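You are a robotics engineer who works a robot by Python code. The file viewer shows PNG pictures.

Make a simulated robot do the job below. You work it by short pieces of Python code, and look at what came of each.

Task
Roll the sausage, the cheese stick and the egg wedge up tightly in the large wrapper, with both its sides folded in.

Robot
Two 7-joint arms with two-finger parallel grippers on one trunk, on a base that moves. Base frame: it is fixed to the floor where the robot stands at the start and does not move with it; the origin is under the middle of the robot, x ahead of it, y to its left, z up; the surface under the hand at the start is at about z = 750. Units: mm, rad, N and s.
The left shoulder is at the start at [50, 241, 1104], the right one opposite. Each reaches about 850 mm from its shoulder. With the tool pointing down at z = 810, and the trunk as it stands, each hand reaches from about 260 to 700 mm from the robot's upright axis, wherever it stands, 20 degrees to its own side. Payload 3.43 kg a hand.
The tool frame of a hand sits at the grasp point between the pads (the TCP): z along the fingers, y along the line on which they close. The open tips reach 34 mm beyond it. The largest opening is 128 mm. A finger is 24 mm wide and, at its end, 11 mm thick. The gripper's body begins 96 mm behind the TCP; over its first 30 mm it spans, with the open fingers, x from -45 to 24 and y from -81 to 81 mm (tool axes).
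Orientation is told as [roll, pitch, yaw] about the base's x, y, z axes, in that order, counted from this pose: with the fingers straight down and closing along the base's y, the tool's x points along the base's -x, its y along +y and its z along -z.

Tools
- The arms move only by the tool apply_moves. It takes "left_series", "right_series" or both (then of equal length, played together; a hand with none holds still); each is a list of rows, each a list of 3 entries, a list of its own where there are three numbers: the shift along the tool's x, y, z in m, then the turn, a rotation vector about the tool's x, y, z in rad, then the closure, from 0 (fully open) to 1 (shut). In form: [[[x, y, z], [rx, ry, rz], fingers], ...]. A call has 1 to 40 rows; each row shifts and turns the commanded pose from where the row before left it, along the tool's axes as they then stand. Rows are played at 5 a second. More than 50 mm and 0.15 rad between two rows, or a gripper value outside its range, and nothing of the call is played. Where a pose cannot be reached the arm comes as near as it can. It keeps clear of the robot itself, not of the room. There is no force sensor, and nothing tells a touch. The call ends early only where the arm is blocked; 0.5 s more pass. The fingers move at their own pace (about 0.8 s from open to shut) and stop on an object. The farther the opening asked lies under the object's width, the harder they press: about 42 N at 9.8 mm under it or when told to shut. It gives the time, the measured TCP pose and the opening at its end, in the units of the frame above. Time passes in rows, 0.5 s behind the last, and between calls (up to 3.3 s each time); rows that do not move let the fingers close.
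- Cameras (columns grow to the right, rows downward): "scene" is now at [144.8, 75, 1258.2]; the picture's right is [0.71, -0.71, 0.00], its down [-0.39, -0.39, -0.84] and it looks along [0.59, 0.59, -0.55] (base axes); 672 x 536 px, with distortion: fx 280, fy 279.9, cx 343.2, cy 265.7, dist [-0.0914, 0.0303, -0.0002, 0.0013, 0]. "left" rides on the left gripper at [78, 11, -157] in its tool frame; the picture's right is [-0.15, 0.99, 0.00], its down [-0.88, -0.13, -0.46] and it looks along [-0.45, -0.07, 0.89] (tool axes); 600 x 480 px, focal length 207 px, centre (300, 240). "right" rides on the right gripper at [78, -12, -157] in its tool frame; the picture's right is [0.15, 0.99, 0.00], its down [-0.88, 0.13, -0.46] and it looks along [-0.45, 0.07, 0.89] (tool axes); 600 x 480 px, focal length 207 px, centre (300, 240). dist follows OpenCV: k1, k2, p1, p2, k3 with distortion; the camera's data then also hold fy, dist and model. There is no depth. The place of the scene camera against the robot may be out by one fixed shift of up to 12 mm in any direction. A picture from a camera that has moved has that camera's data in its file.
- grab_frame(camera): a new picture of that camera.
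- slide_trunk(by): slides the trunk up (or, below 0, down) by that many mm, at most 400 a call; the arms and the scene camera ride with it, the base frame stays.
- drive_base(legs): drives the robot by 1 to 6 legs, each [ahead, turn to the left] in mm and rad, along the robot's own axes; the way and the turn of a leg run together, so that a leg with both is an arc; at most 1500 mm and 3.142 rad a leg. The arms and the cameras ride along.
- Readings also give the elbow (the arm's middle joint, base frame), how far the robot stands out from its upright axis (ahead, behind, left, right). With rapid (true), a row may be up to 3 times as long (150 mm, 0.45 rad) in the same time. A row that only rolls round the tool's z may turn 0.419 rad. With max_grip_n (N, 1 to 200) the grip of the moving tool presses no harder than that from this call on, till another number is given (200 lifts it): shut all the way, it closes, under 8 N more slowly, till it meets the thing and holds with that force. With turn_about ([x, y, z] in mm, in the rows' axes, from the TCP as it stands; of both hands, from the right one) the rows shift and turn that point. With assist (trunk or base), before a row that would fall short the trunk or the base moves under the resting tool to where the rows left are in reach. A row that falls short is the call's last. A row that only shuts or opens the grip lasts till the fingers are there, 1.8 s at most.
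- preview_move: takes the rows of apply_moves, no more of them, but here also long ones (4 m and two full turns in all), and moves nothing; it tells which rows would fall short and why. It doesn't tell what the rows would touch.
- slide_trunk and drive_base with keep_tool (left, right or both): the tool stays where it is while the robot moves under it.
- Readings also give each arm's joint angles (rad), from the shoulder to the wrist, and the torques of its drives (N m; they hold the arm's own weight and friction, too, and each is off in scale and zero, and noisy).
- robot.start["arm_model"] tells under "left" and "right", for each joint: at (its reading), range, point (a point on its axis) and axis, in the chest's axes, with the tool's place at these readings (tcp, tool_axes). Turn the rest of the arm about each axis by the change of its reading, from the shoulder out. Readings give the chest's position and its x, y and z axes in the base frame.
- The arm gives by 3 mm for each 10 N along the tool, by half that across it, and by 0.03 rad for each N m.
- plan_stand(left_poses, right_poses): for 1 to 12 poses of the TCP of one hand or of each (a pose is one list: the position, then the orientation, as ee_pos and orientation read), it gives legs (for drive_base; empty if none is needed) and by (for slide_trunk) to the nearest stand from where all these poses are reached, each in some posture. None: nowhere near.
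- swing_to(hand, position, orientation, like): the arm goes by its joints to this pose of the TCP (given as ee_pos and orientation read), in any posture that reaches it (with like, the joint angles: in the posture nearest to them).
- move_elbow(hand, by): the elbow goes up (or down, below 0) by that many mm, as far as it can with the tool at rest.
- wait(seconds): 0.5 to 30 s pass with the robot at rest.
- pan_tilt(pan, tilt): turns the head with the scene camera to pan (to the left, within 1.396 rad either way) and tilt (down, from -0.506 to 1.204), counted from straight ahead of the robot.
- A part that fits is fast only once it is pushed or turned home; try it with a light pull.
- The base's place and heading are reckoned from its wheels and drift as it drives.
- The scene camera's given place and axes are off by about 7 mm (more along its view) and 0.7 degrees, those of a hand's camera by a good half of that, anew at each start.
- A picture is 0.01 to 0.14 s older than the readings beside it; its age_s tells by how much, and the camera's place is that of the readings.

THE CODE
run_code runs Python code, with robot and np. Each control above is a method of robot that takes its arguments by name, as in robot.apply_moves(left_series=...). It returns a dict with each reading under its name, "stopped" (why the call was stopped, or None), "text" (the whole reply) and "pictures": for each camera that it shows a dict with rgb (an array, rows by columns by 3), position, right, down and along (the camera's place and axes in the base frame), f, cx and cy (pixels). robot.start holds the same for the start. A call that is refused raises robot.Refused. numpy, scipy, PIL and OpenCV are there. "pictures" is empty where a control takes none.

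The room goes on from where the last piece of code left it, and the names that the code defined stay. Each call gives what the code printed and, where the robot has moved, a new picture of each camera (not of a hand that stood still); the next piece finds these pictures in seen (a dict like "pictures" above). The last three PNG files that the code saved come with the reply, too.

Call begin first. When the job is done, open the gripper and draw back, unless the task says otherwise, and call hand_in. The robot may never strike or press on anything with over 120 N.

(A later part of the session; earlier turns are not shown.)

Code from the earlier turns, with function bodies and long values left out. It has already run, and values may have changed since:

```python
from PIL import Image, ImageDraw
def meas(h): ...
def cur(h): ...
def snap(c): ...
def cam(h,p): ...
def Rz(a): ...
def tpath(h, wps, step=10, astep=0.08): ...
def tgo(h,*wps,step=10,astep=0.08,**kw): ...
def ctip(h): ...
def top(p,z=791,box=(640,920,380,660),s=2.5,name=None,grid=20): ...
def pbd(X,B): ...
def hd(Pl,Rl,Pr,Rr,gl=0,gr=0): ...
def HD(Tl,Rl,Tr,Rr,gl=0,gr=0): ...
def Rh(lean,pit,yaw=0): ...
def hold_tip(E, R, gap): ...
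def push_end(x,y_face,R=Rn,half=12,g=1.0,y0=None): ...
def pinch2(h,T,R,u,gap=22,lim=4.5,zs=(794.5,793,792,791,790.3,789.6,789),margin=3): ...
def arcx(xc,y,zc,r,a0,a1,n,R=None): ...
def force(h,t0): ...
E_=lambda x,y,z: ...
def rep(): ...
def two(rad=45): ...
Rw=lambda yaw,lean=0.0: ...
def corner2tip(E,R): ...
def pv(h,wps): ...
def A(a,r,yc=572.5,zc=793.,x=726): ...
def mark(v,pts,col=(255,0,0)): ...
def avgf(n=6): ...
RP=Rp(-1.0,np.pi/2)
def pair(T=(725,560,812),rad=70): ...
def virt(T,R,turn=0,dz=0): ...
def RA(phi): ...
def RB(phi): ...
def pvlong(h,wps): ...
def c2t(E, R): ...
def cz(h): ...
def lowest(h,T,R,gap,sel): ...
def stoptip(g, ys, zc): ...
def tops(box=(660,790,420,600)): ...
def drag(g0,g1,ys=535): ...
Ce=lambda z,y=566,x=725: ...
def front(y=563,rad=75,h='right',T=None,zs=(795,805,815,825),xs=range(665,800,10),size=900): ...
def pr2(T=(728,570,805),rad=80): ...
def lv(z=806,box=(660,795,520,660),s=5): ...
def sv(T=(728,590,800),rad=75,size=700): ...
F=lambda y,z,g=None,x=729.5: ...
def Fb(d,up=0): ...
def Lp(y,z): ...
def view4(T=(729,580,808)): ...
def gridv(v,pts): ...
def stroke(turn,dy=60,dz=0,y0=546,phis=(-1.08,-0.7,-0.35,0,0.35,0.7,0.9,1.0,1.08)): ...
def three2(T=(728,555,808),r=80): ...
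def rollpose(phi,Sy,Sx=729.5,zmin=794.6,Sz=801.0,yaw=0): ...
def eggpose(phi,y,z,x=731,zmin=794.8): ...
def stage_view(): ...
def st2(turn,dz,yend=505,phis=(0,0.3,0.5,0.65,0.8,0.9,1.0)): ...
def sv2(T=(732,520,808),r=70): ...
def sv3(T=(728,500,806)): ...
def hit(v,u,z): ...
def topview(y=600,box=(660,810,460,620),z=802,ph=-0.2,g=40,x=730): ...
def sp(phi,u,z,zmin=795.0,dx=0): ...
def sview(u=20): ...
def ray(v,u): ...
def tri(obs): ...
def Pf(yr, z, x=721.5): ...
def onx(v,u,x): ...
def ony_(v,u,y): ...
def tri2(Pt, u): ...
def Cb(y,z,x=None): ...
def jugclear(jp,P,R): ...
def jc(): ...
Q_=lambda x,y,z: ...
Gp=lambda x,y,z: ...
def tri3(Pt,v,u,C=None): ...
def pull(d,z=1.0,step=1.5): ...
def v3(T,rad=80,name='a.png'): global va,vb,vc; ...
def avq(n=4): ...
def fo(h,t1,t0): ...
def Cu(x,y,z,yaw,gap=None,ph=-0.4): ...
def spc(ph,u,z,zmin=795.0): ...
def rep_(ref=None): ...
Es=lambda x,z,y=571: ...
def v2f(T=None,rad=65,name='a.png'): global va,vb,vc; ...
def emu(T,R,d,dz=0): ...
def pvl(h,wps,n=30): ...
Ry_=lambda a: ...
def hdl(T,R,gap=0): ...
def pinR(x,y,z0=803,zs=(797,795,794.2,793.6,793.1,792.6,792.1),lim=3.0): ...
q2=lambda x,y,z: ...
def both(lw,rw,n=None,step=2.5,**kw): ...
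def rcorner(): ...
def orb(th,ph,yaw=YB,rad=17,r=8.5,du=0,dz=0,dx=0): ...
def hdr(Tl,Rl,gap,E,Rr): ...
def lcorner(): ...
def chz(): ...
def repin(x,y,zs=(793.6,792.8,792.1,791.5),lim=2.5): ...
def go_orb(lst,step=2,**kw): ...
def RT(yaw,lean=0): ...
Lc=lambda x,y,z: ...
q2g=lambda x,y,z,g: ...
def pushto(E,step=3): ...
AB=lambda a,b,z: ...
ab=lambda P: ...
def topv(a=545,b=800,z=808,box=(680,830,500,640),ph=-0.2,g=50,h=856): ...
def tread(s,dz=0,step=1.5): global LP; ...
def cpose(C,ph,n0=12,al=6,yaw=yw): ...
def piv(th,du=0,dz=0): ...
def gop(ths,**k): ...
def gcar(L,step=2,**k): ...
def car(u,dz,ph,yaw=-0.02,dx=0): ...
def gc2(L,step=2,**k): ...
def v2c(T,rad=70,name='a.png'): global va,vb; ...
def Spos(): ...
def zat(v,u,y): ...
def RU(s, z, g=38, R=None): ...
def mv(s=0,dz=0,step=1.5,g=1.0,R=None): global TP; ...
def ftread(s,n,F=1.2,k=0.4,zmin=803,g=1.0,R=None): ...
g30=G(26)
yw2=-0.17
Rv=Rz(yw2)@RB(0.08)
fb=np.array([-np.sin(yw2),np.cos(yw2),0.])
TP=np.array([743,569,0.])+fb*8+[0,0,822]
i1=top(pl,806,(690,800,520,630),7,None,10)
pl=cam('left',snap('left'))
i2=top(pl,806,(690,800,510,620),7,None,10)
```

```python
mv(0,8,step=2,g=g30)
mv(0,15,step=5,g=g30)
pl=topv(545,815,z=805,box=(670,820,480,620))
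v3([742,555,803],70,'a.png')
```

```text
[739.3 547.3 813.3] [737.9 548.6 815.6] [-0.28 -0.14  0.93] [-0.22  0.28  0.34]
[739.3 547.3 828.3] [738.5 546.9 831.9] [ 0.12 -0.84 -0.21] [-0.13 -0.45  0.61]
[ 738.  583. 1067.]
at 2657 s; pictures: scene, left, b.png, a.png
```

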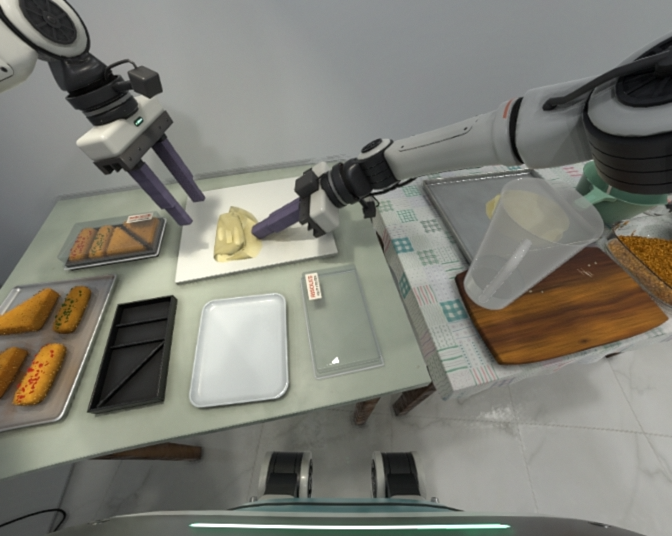

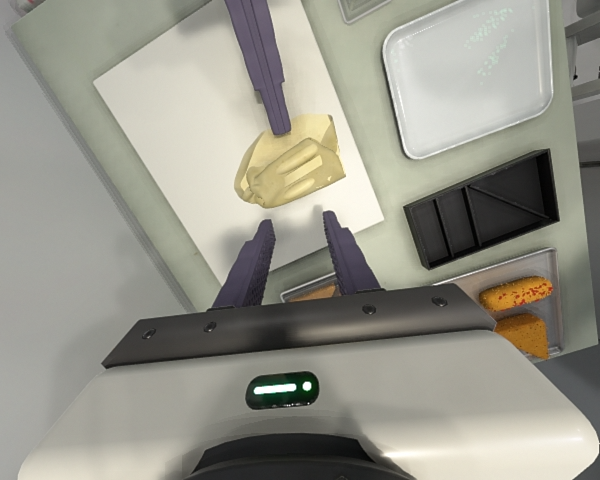

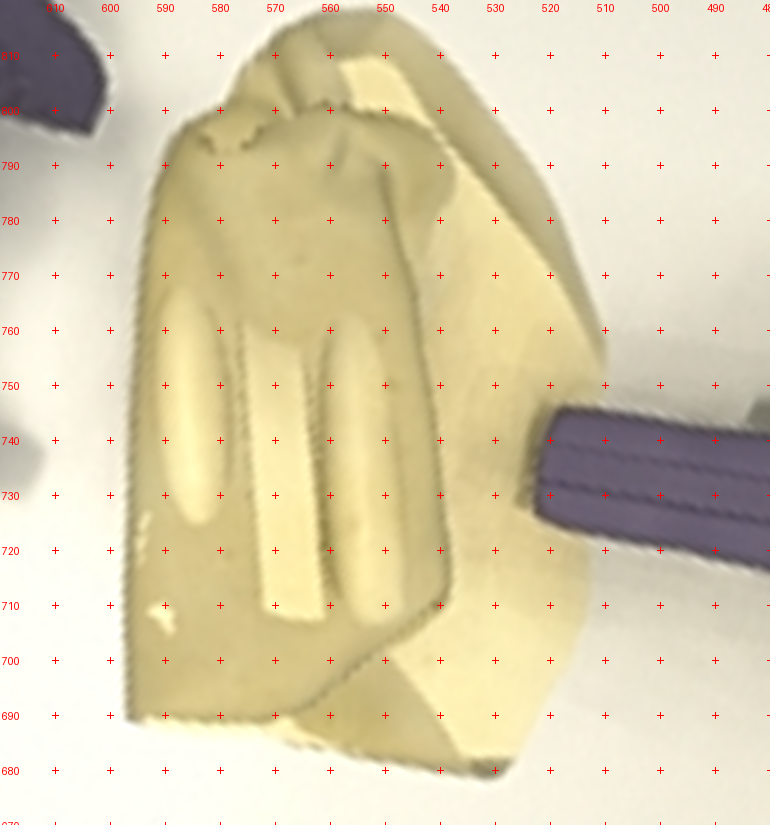

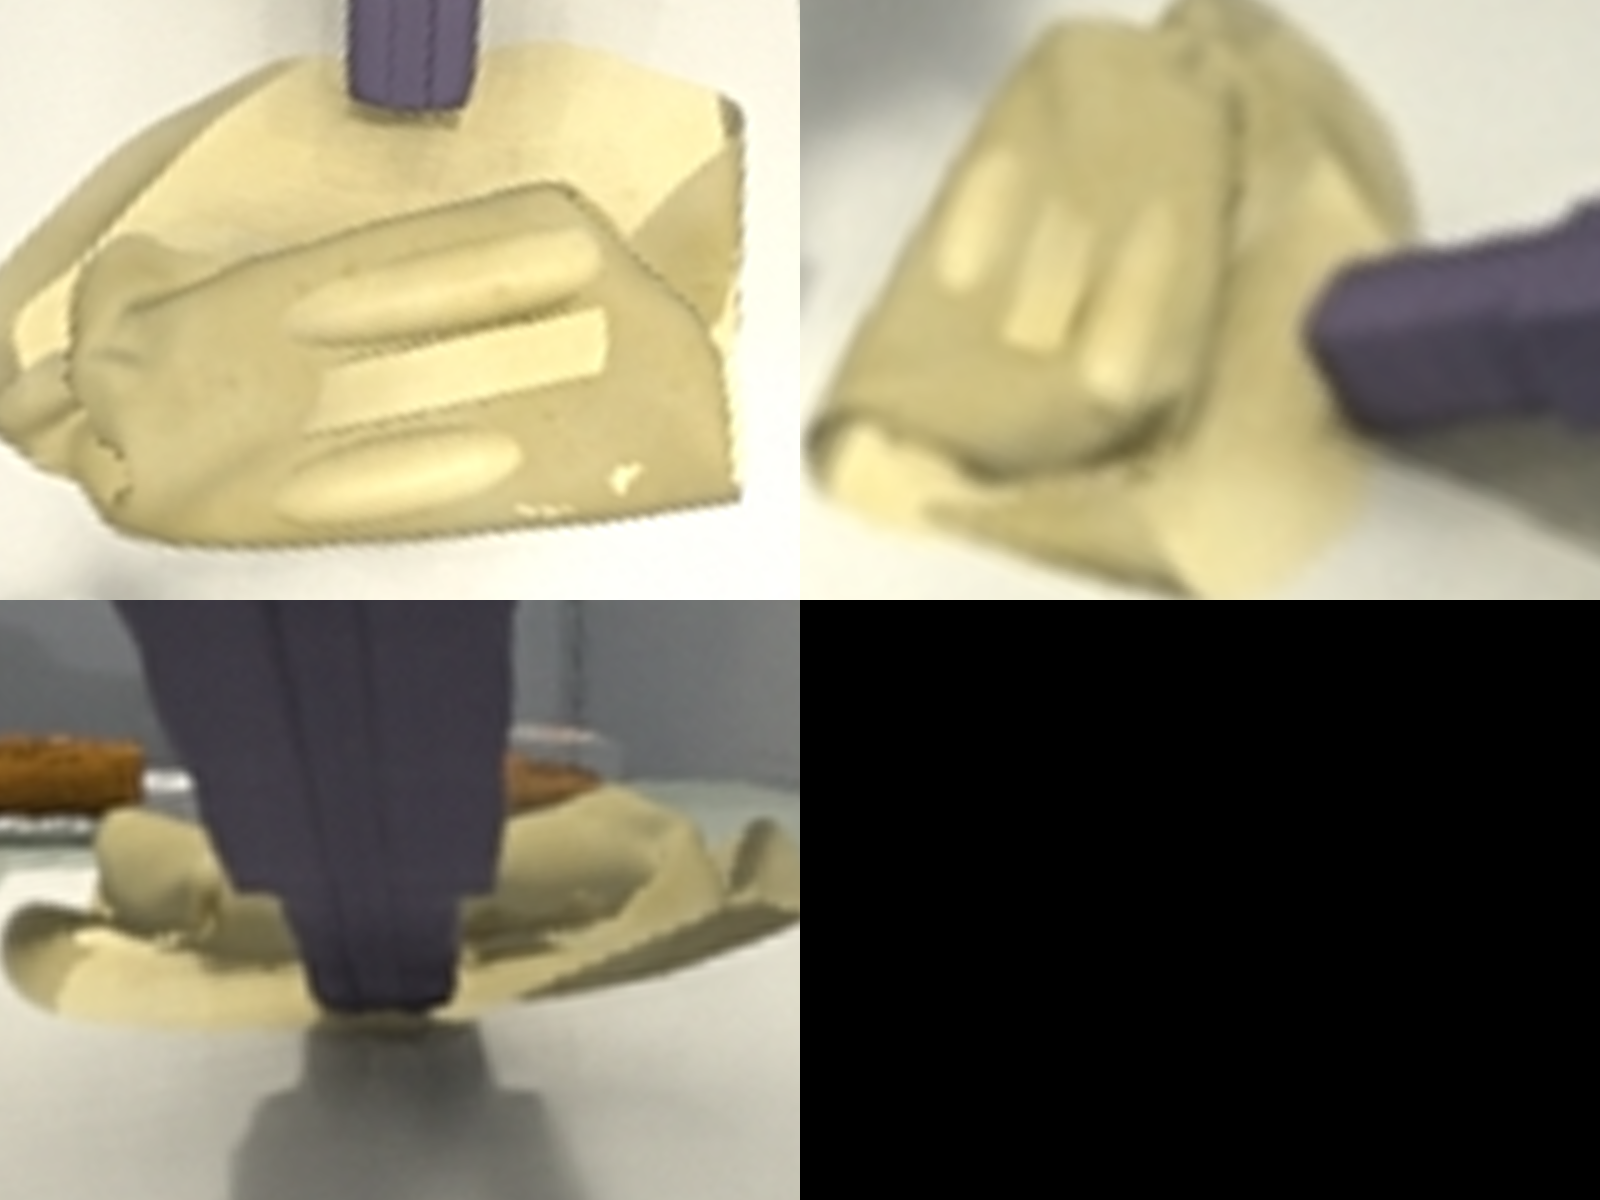

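```python
R3=Rz(-0.03)@RP
q3=lambda x,y,z,R=None:(corner2tip([x,y,z],R3 if R is None else R),R3 if R is None else R,1.0)
print(np.round(ctip('right')+12*cur('right')[1][:,0],1), rcorner())
wp=[q2(732.3,513.5,803),q3(741,522,803),q3(741.5,533,801)]
print(pvl('right',tpath('right',wp)) if False else '')
tgo('right',*wp,step=5,check=False)
print(rcorner(), jc())
a0,b0=avq(3)
v3([742,550,803],70,'a.png')
```

```text
[732.8 514.4 794.6] [732.3 513.4 794.1]

[741.9 530.7 798.3] ((51, 127), array([ 477.,  226., 1082.]), array([736., 312., 956.]))
at 2661 s; pictures: scene, right, a.png
```

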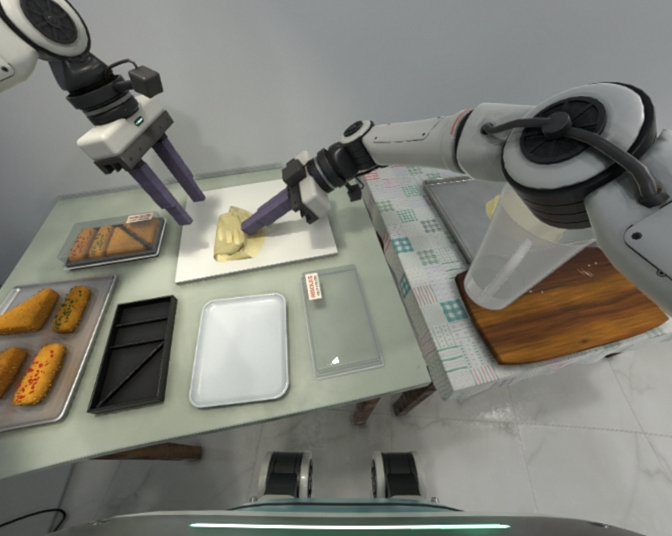

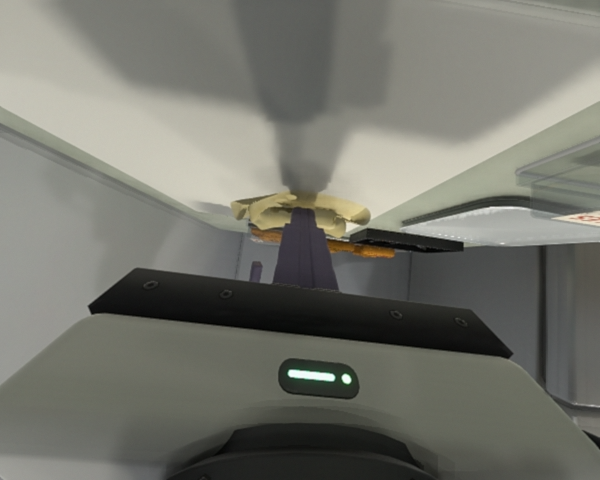

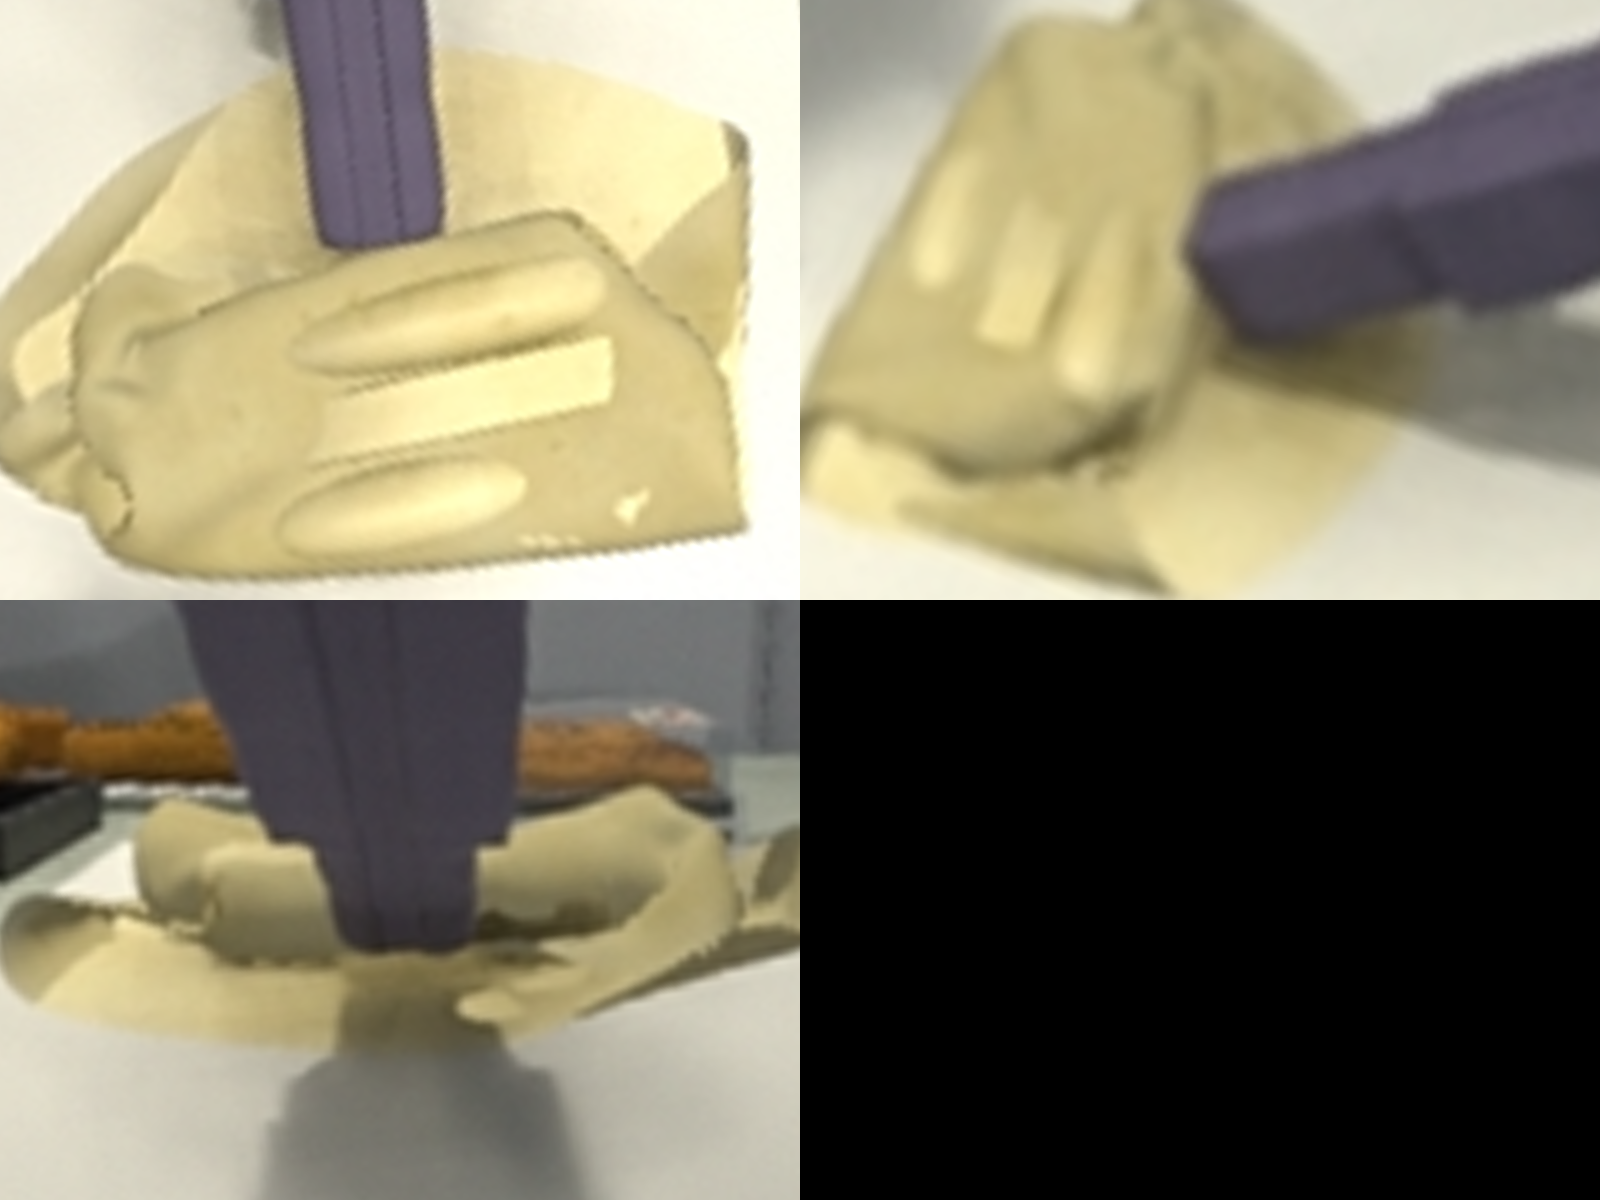

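```python
tgo('right',q3(741.5,534,799),q3(741.5,539,798.5),step=1.5,check=False)
for z in [796.8,795.6,794.8]:
    tgo('right',q3(741.5,539,z),step=1,check=False); a1,b1=avq(2); f=fo('right',b1,b0); print(z,rcorner(),f)
    if f[2]<-2: break
yw2=0.03
Rv=Rz(yw2)@RB(0.0)
fb=np.array([-np.sin(yw2),np.cos(yw2),0.])
TP=np.array([746,613,815.])
tgo('left',(TP+[0,0,25],Rv,1.0),(TP,Rv,1.0),step=8)
a0,b0=avq(3)
mv(0,-12,step=4); mv(0,-6.5,step=2)
v3([742,575,803],70,'a.png')
```

```text
796.8 [743.5 537.  795.1] [ 0.01  0.79 -0.3 ]
795.6 [743.4 537.3 794.1] [-0.01  0.55  0.16]
794.8 [742.  536.5 793.2] [-0.44 -0.1  -0.97]
[746. 613. 803.] [744.9 611.8 806.2] [-0.41  0.61  0.62] [-0.17 -0.59  0.47]
[746.  613.  796.5] [744.5 613.7 800.1] [-0.26 -0.02  0.29] [-0.31 -0.05  0.12]
at 2674 s; pictures: scene, right, left, a.png
```

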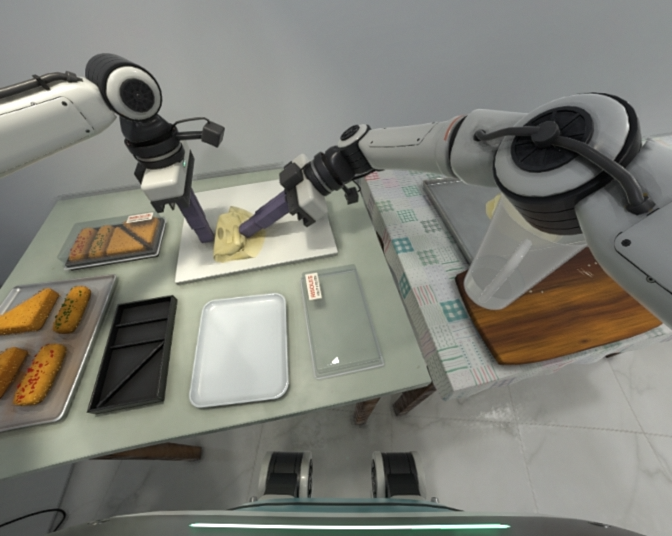

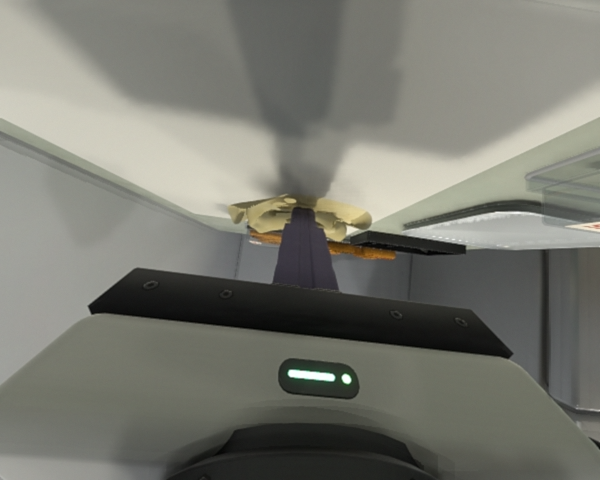

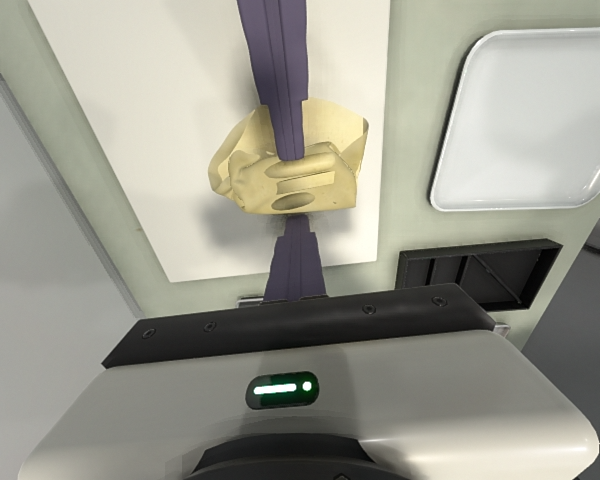

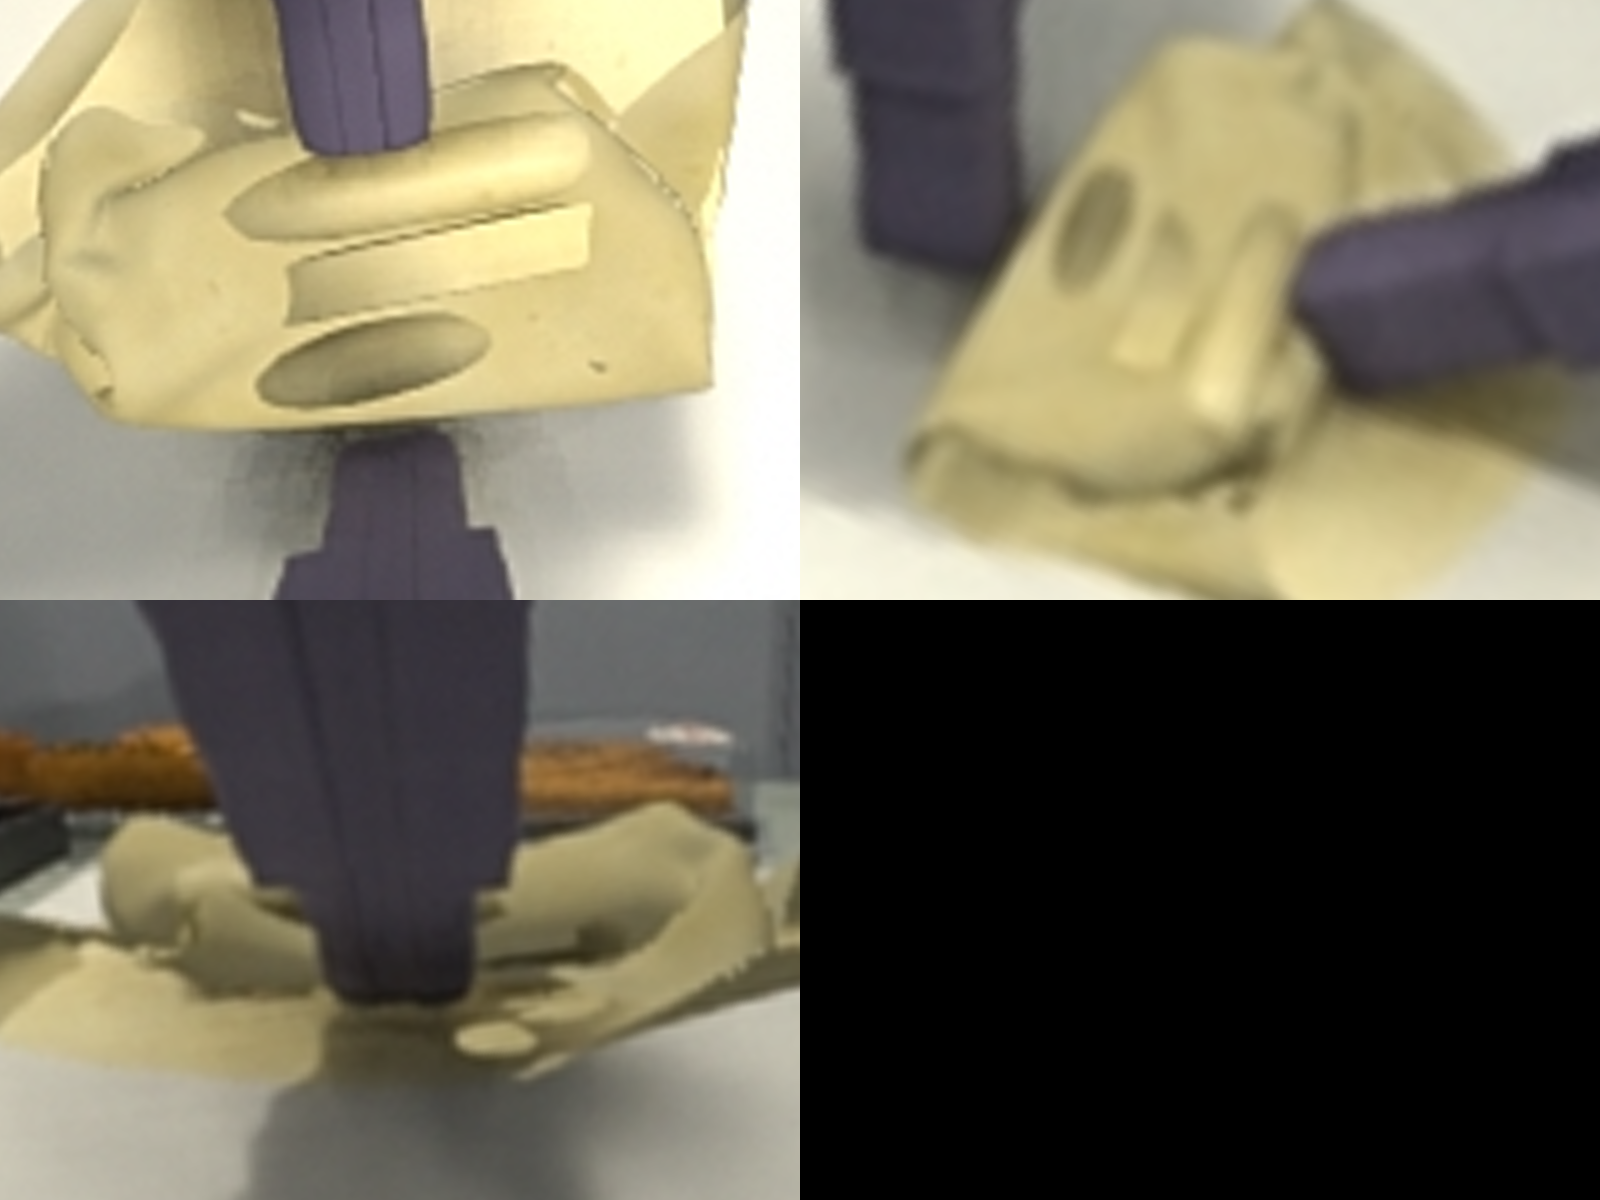

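```python
tgo('right',q3(741.5,539,794.1),step=1,check=False)
mv(0,-3,step=1.5)
a0,b0=avq(3)
for i in range(9):
    f=mv(-4 if i<2 else -2,0,step=1.5)
    if f[1]<-1.0 and i>=2: break
v3([742,570,803],70,'a.png')
pl=cam('left',snap('left')); top(pl,806,(690,800,510,620),7,None,10).save('b.png')
```

```text
[746.  613.  793.5] [744.8 613.6 797.2] [-0.21  0.41  0.67] [-0.13 -0.57 -1.43]
[746.1 609.  793.5] [745.7 609.3 796.9] [-0.11 -0.03 -0.03] [-0.11 -0.26  0.28]
[746.2 605.  793.5] [745.  603.8 797.4] [-0.3   0.3   0.32] [-0.32 -0.22  0.25]
[746.3 603.  793.5] [746.3 604.3 795.5] [-0.47 -0.01  0.01] [-0.21 -0.    0.31]
[746.4 601.  793.5] [745.7 602.3 798.1] [-0.32 -0.49  0.32] [ 0.03  0.82 -0.65]
[746.4 599.  793.5] [744.8 601.2 796.5] [-0.21 -2.32  0.27] [ 0.96  2.2  -0.57]
at 2684 s; pictures: scene, left, a.png, b.png
```

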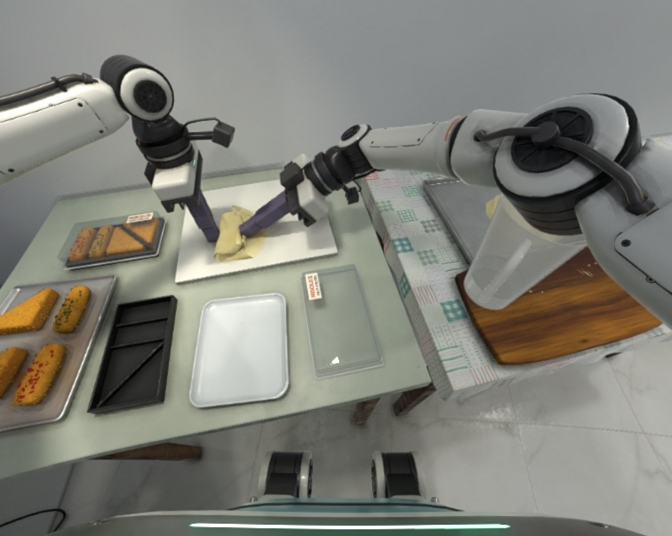

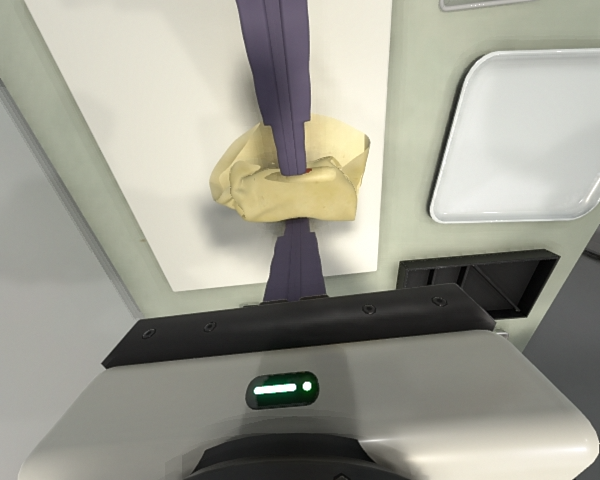

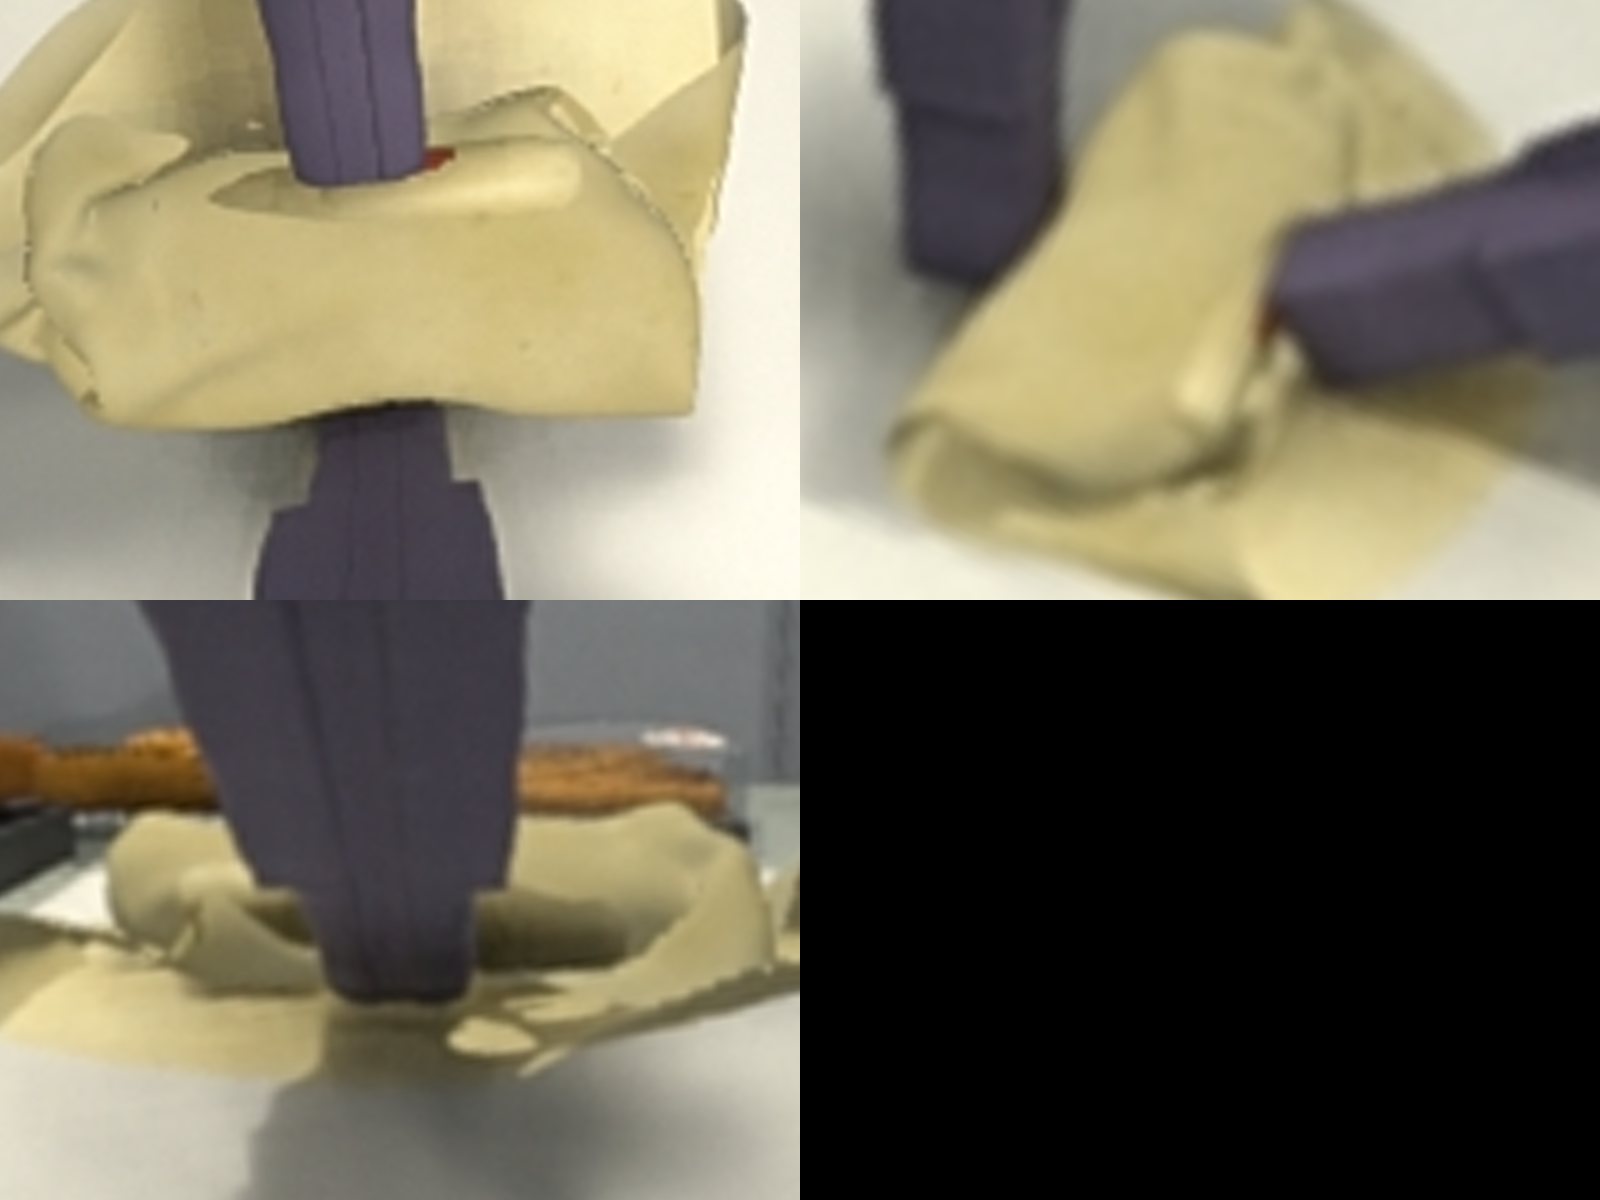

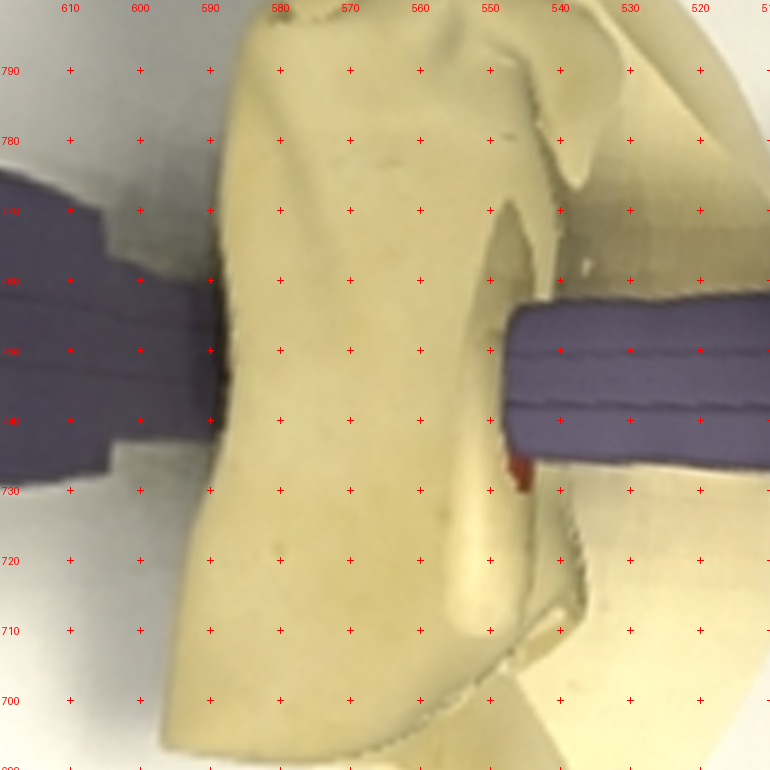

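```python
ds=0
for i in range(6):
    f=mv(ds,2.0,step=1.0)
    ds=float(np.clip((-f[1]-1.8)*0.7,-2.0,0.5))
v3([742,570,805],70,'a.png')
pl=cam('left',snap('left')); top(pl,812,(690,800,510,620),7,None,10).save('b.png')
```

```text
[746.4 599.  795.5] [745.6 601.8 798.1] [-0.6  -1.98  0.19] [0.55 1.86 0.16]
[746.4 599.1 797.5] [745.4 599.5 802.2] [-0.65 -0.75  0.23] [ 0.64  1.67 -0.27]
[746.4 598.4 799.5] [745.1 598.6 803.4] [-0.61 -1.73  0.44] [ 0.74  2.3  -0.16]
[746.4 598.3 801.5] [746.2 598.6 804. ] [-0.18 -0.54  0.03] [ 0.85  1.96 -0.25]
[746.5 597.5 803.5] [745.  598.5 807.3] [-0.05 -0.84  0.14] [ 0.14  0.93 -0.37]
[746.5 596.8 805.5] [746.3 597.8 810.1] [ 0.2  -0.45  0.07] [ 1.19  0.89 -0.29]
at 2692 s; pictures: scene, left, a.png, b.png
```

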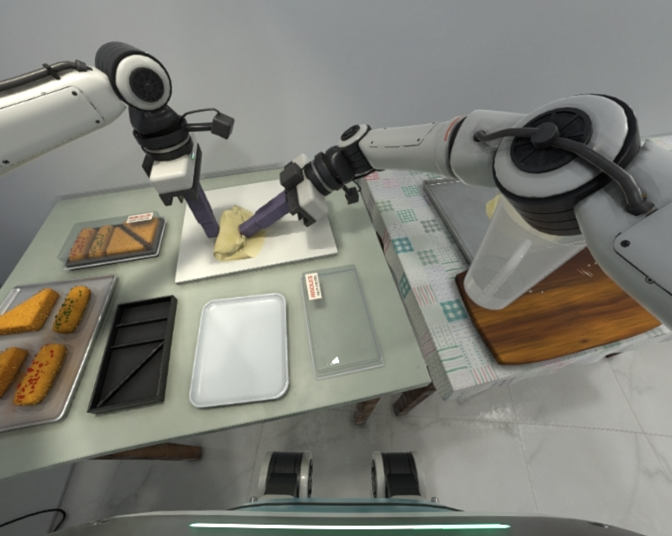

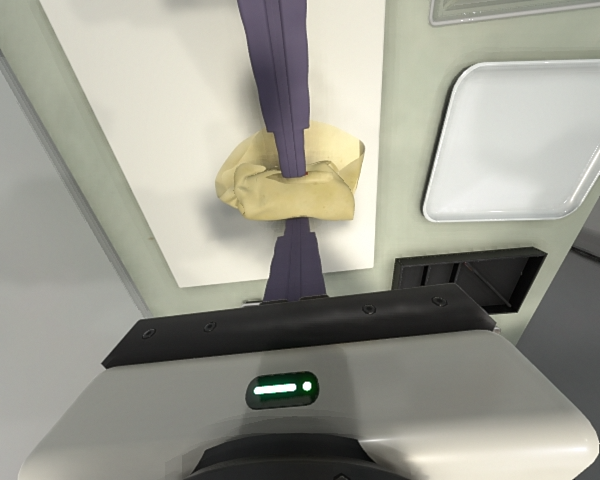

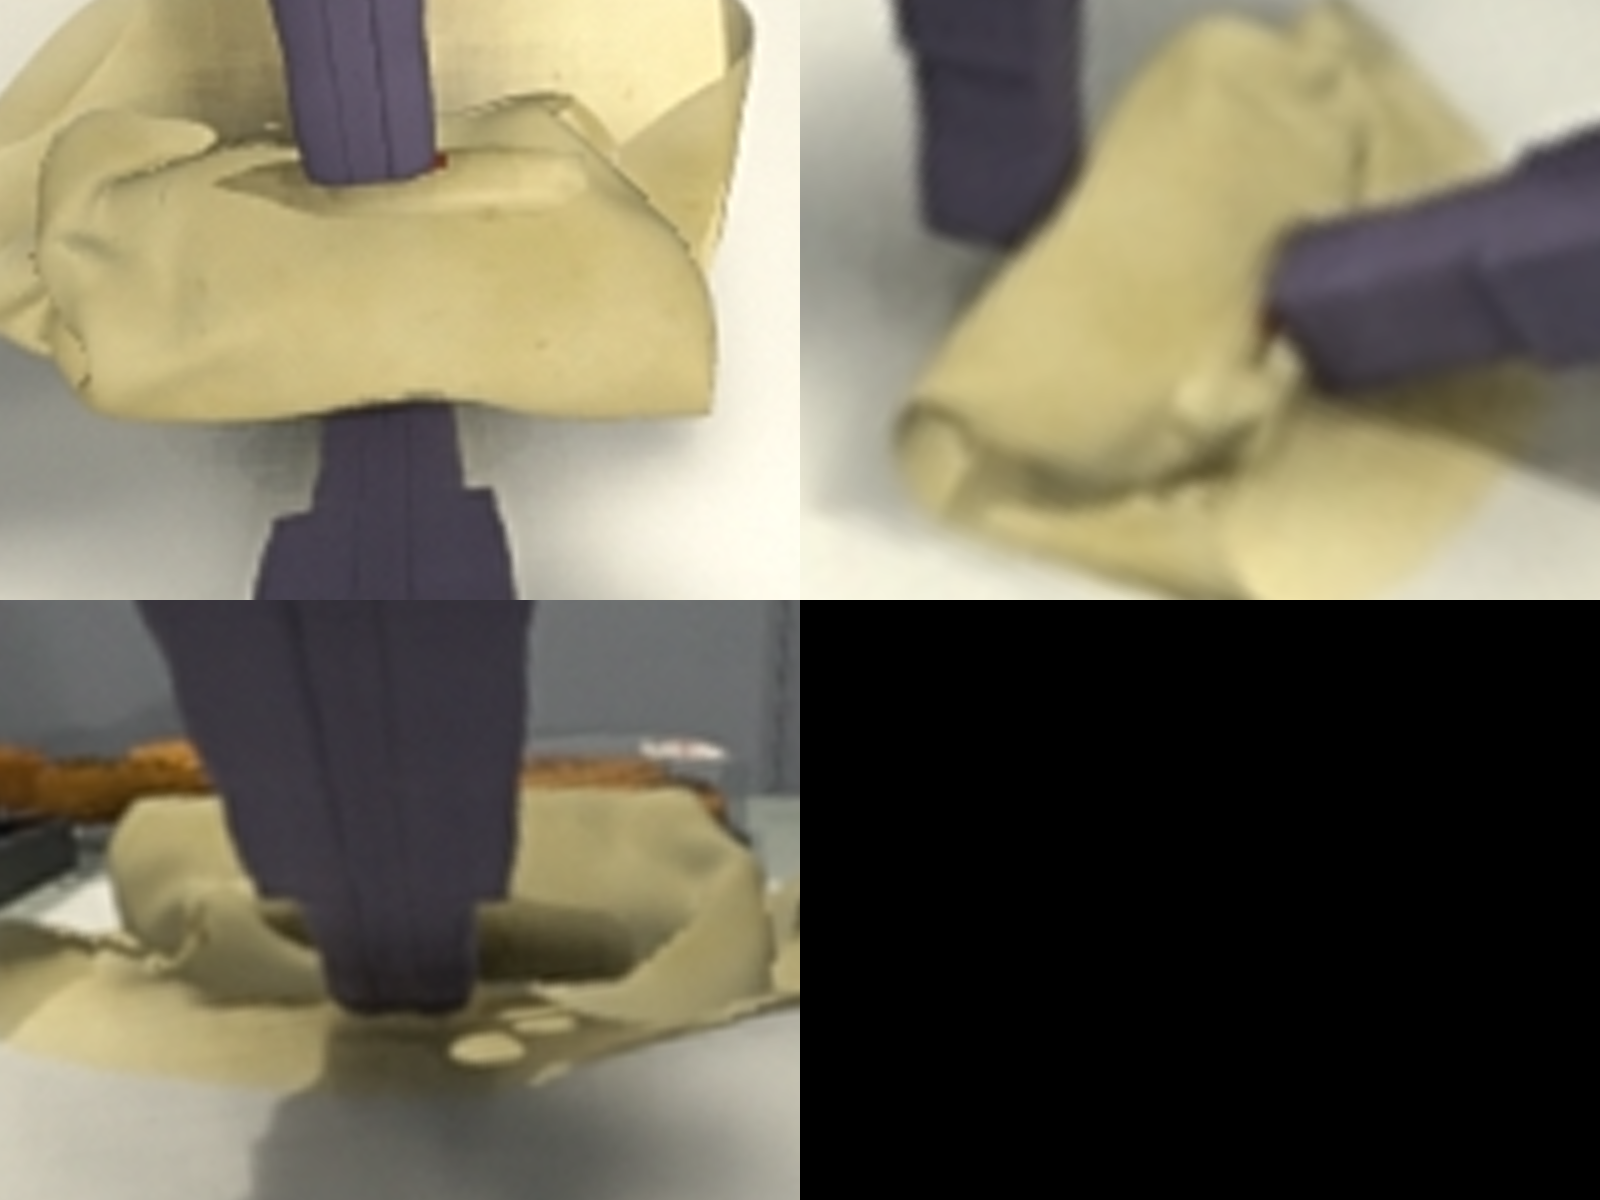

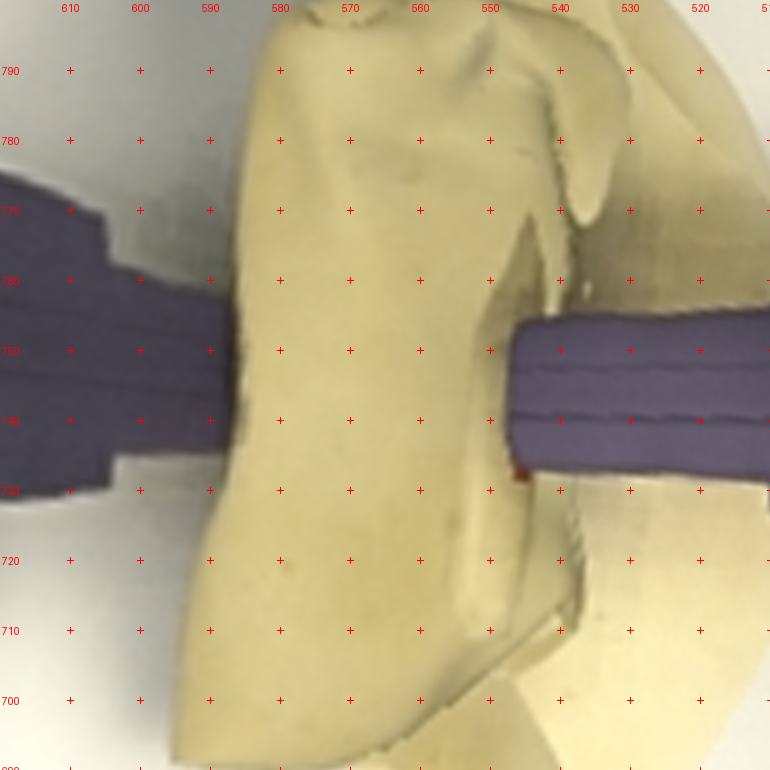

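```python
for i in range(6):
    f=mv(-2.2,0.8,step=1.0)
    if f[1]<-3: break
v3([742,565,808],70,'a.png')
pl=cam('left',snap('left')); top(pl,815,(690,800,510,620),7,None,10).save('b.png')
```

```text
[746.6 594.6 806.3] [746.5 595.3 811.3] [ 0.1  -0.42  0.4 ] [ 0.1   0.87 -0.09]
[746.6 592.4 807.1] [745.2 593.9 810.8] [-0.12 -0.98  0.31] [ 0.18  0.95 -0.17]
[746.7 590.2 807.9] [745.5 590.2 811.8] [0.15 0.31 0.14] [0.68 1.42 0.03]
[746.8 588.  808.7] [745.2 589.2 812.4] [ 0.07 -0.28  0.18] [0.22 0.58 0.13]
[746.8 585.8 809.5] [746.5 588.  814.1] [ 0.2  -0.31  0.18] [ 0.89  1.35 -0.86]
[746.9 583.6 810.3] [745.6 584.1 814.6] [ 0.22 -0.34  0.12] [-0.01  0.7   0.41]
at 2700 s; pictures: scene, left, a.png, b.png
```

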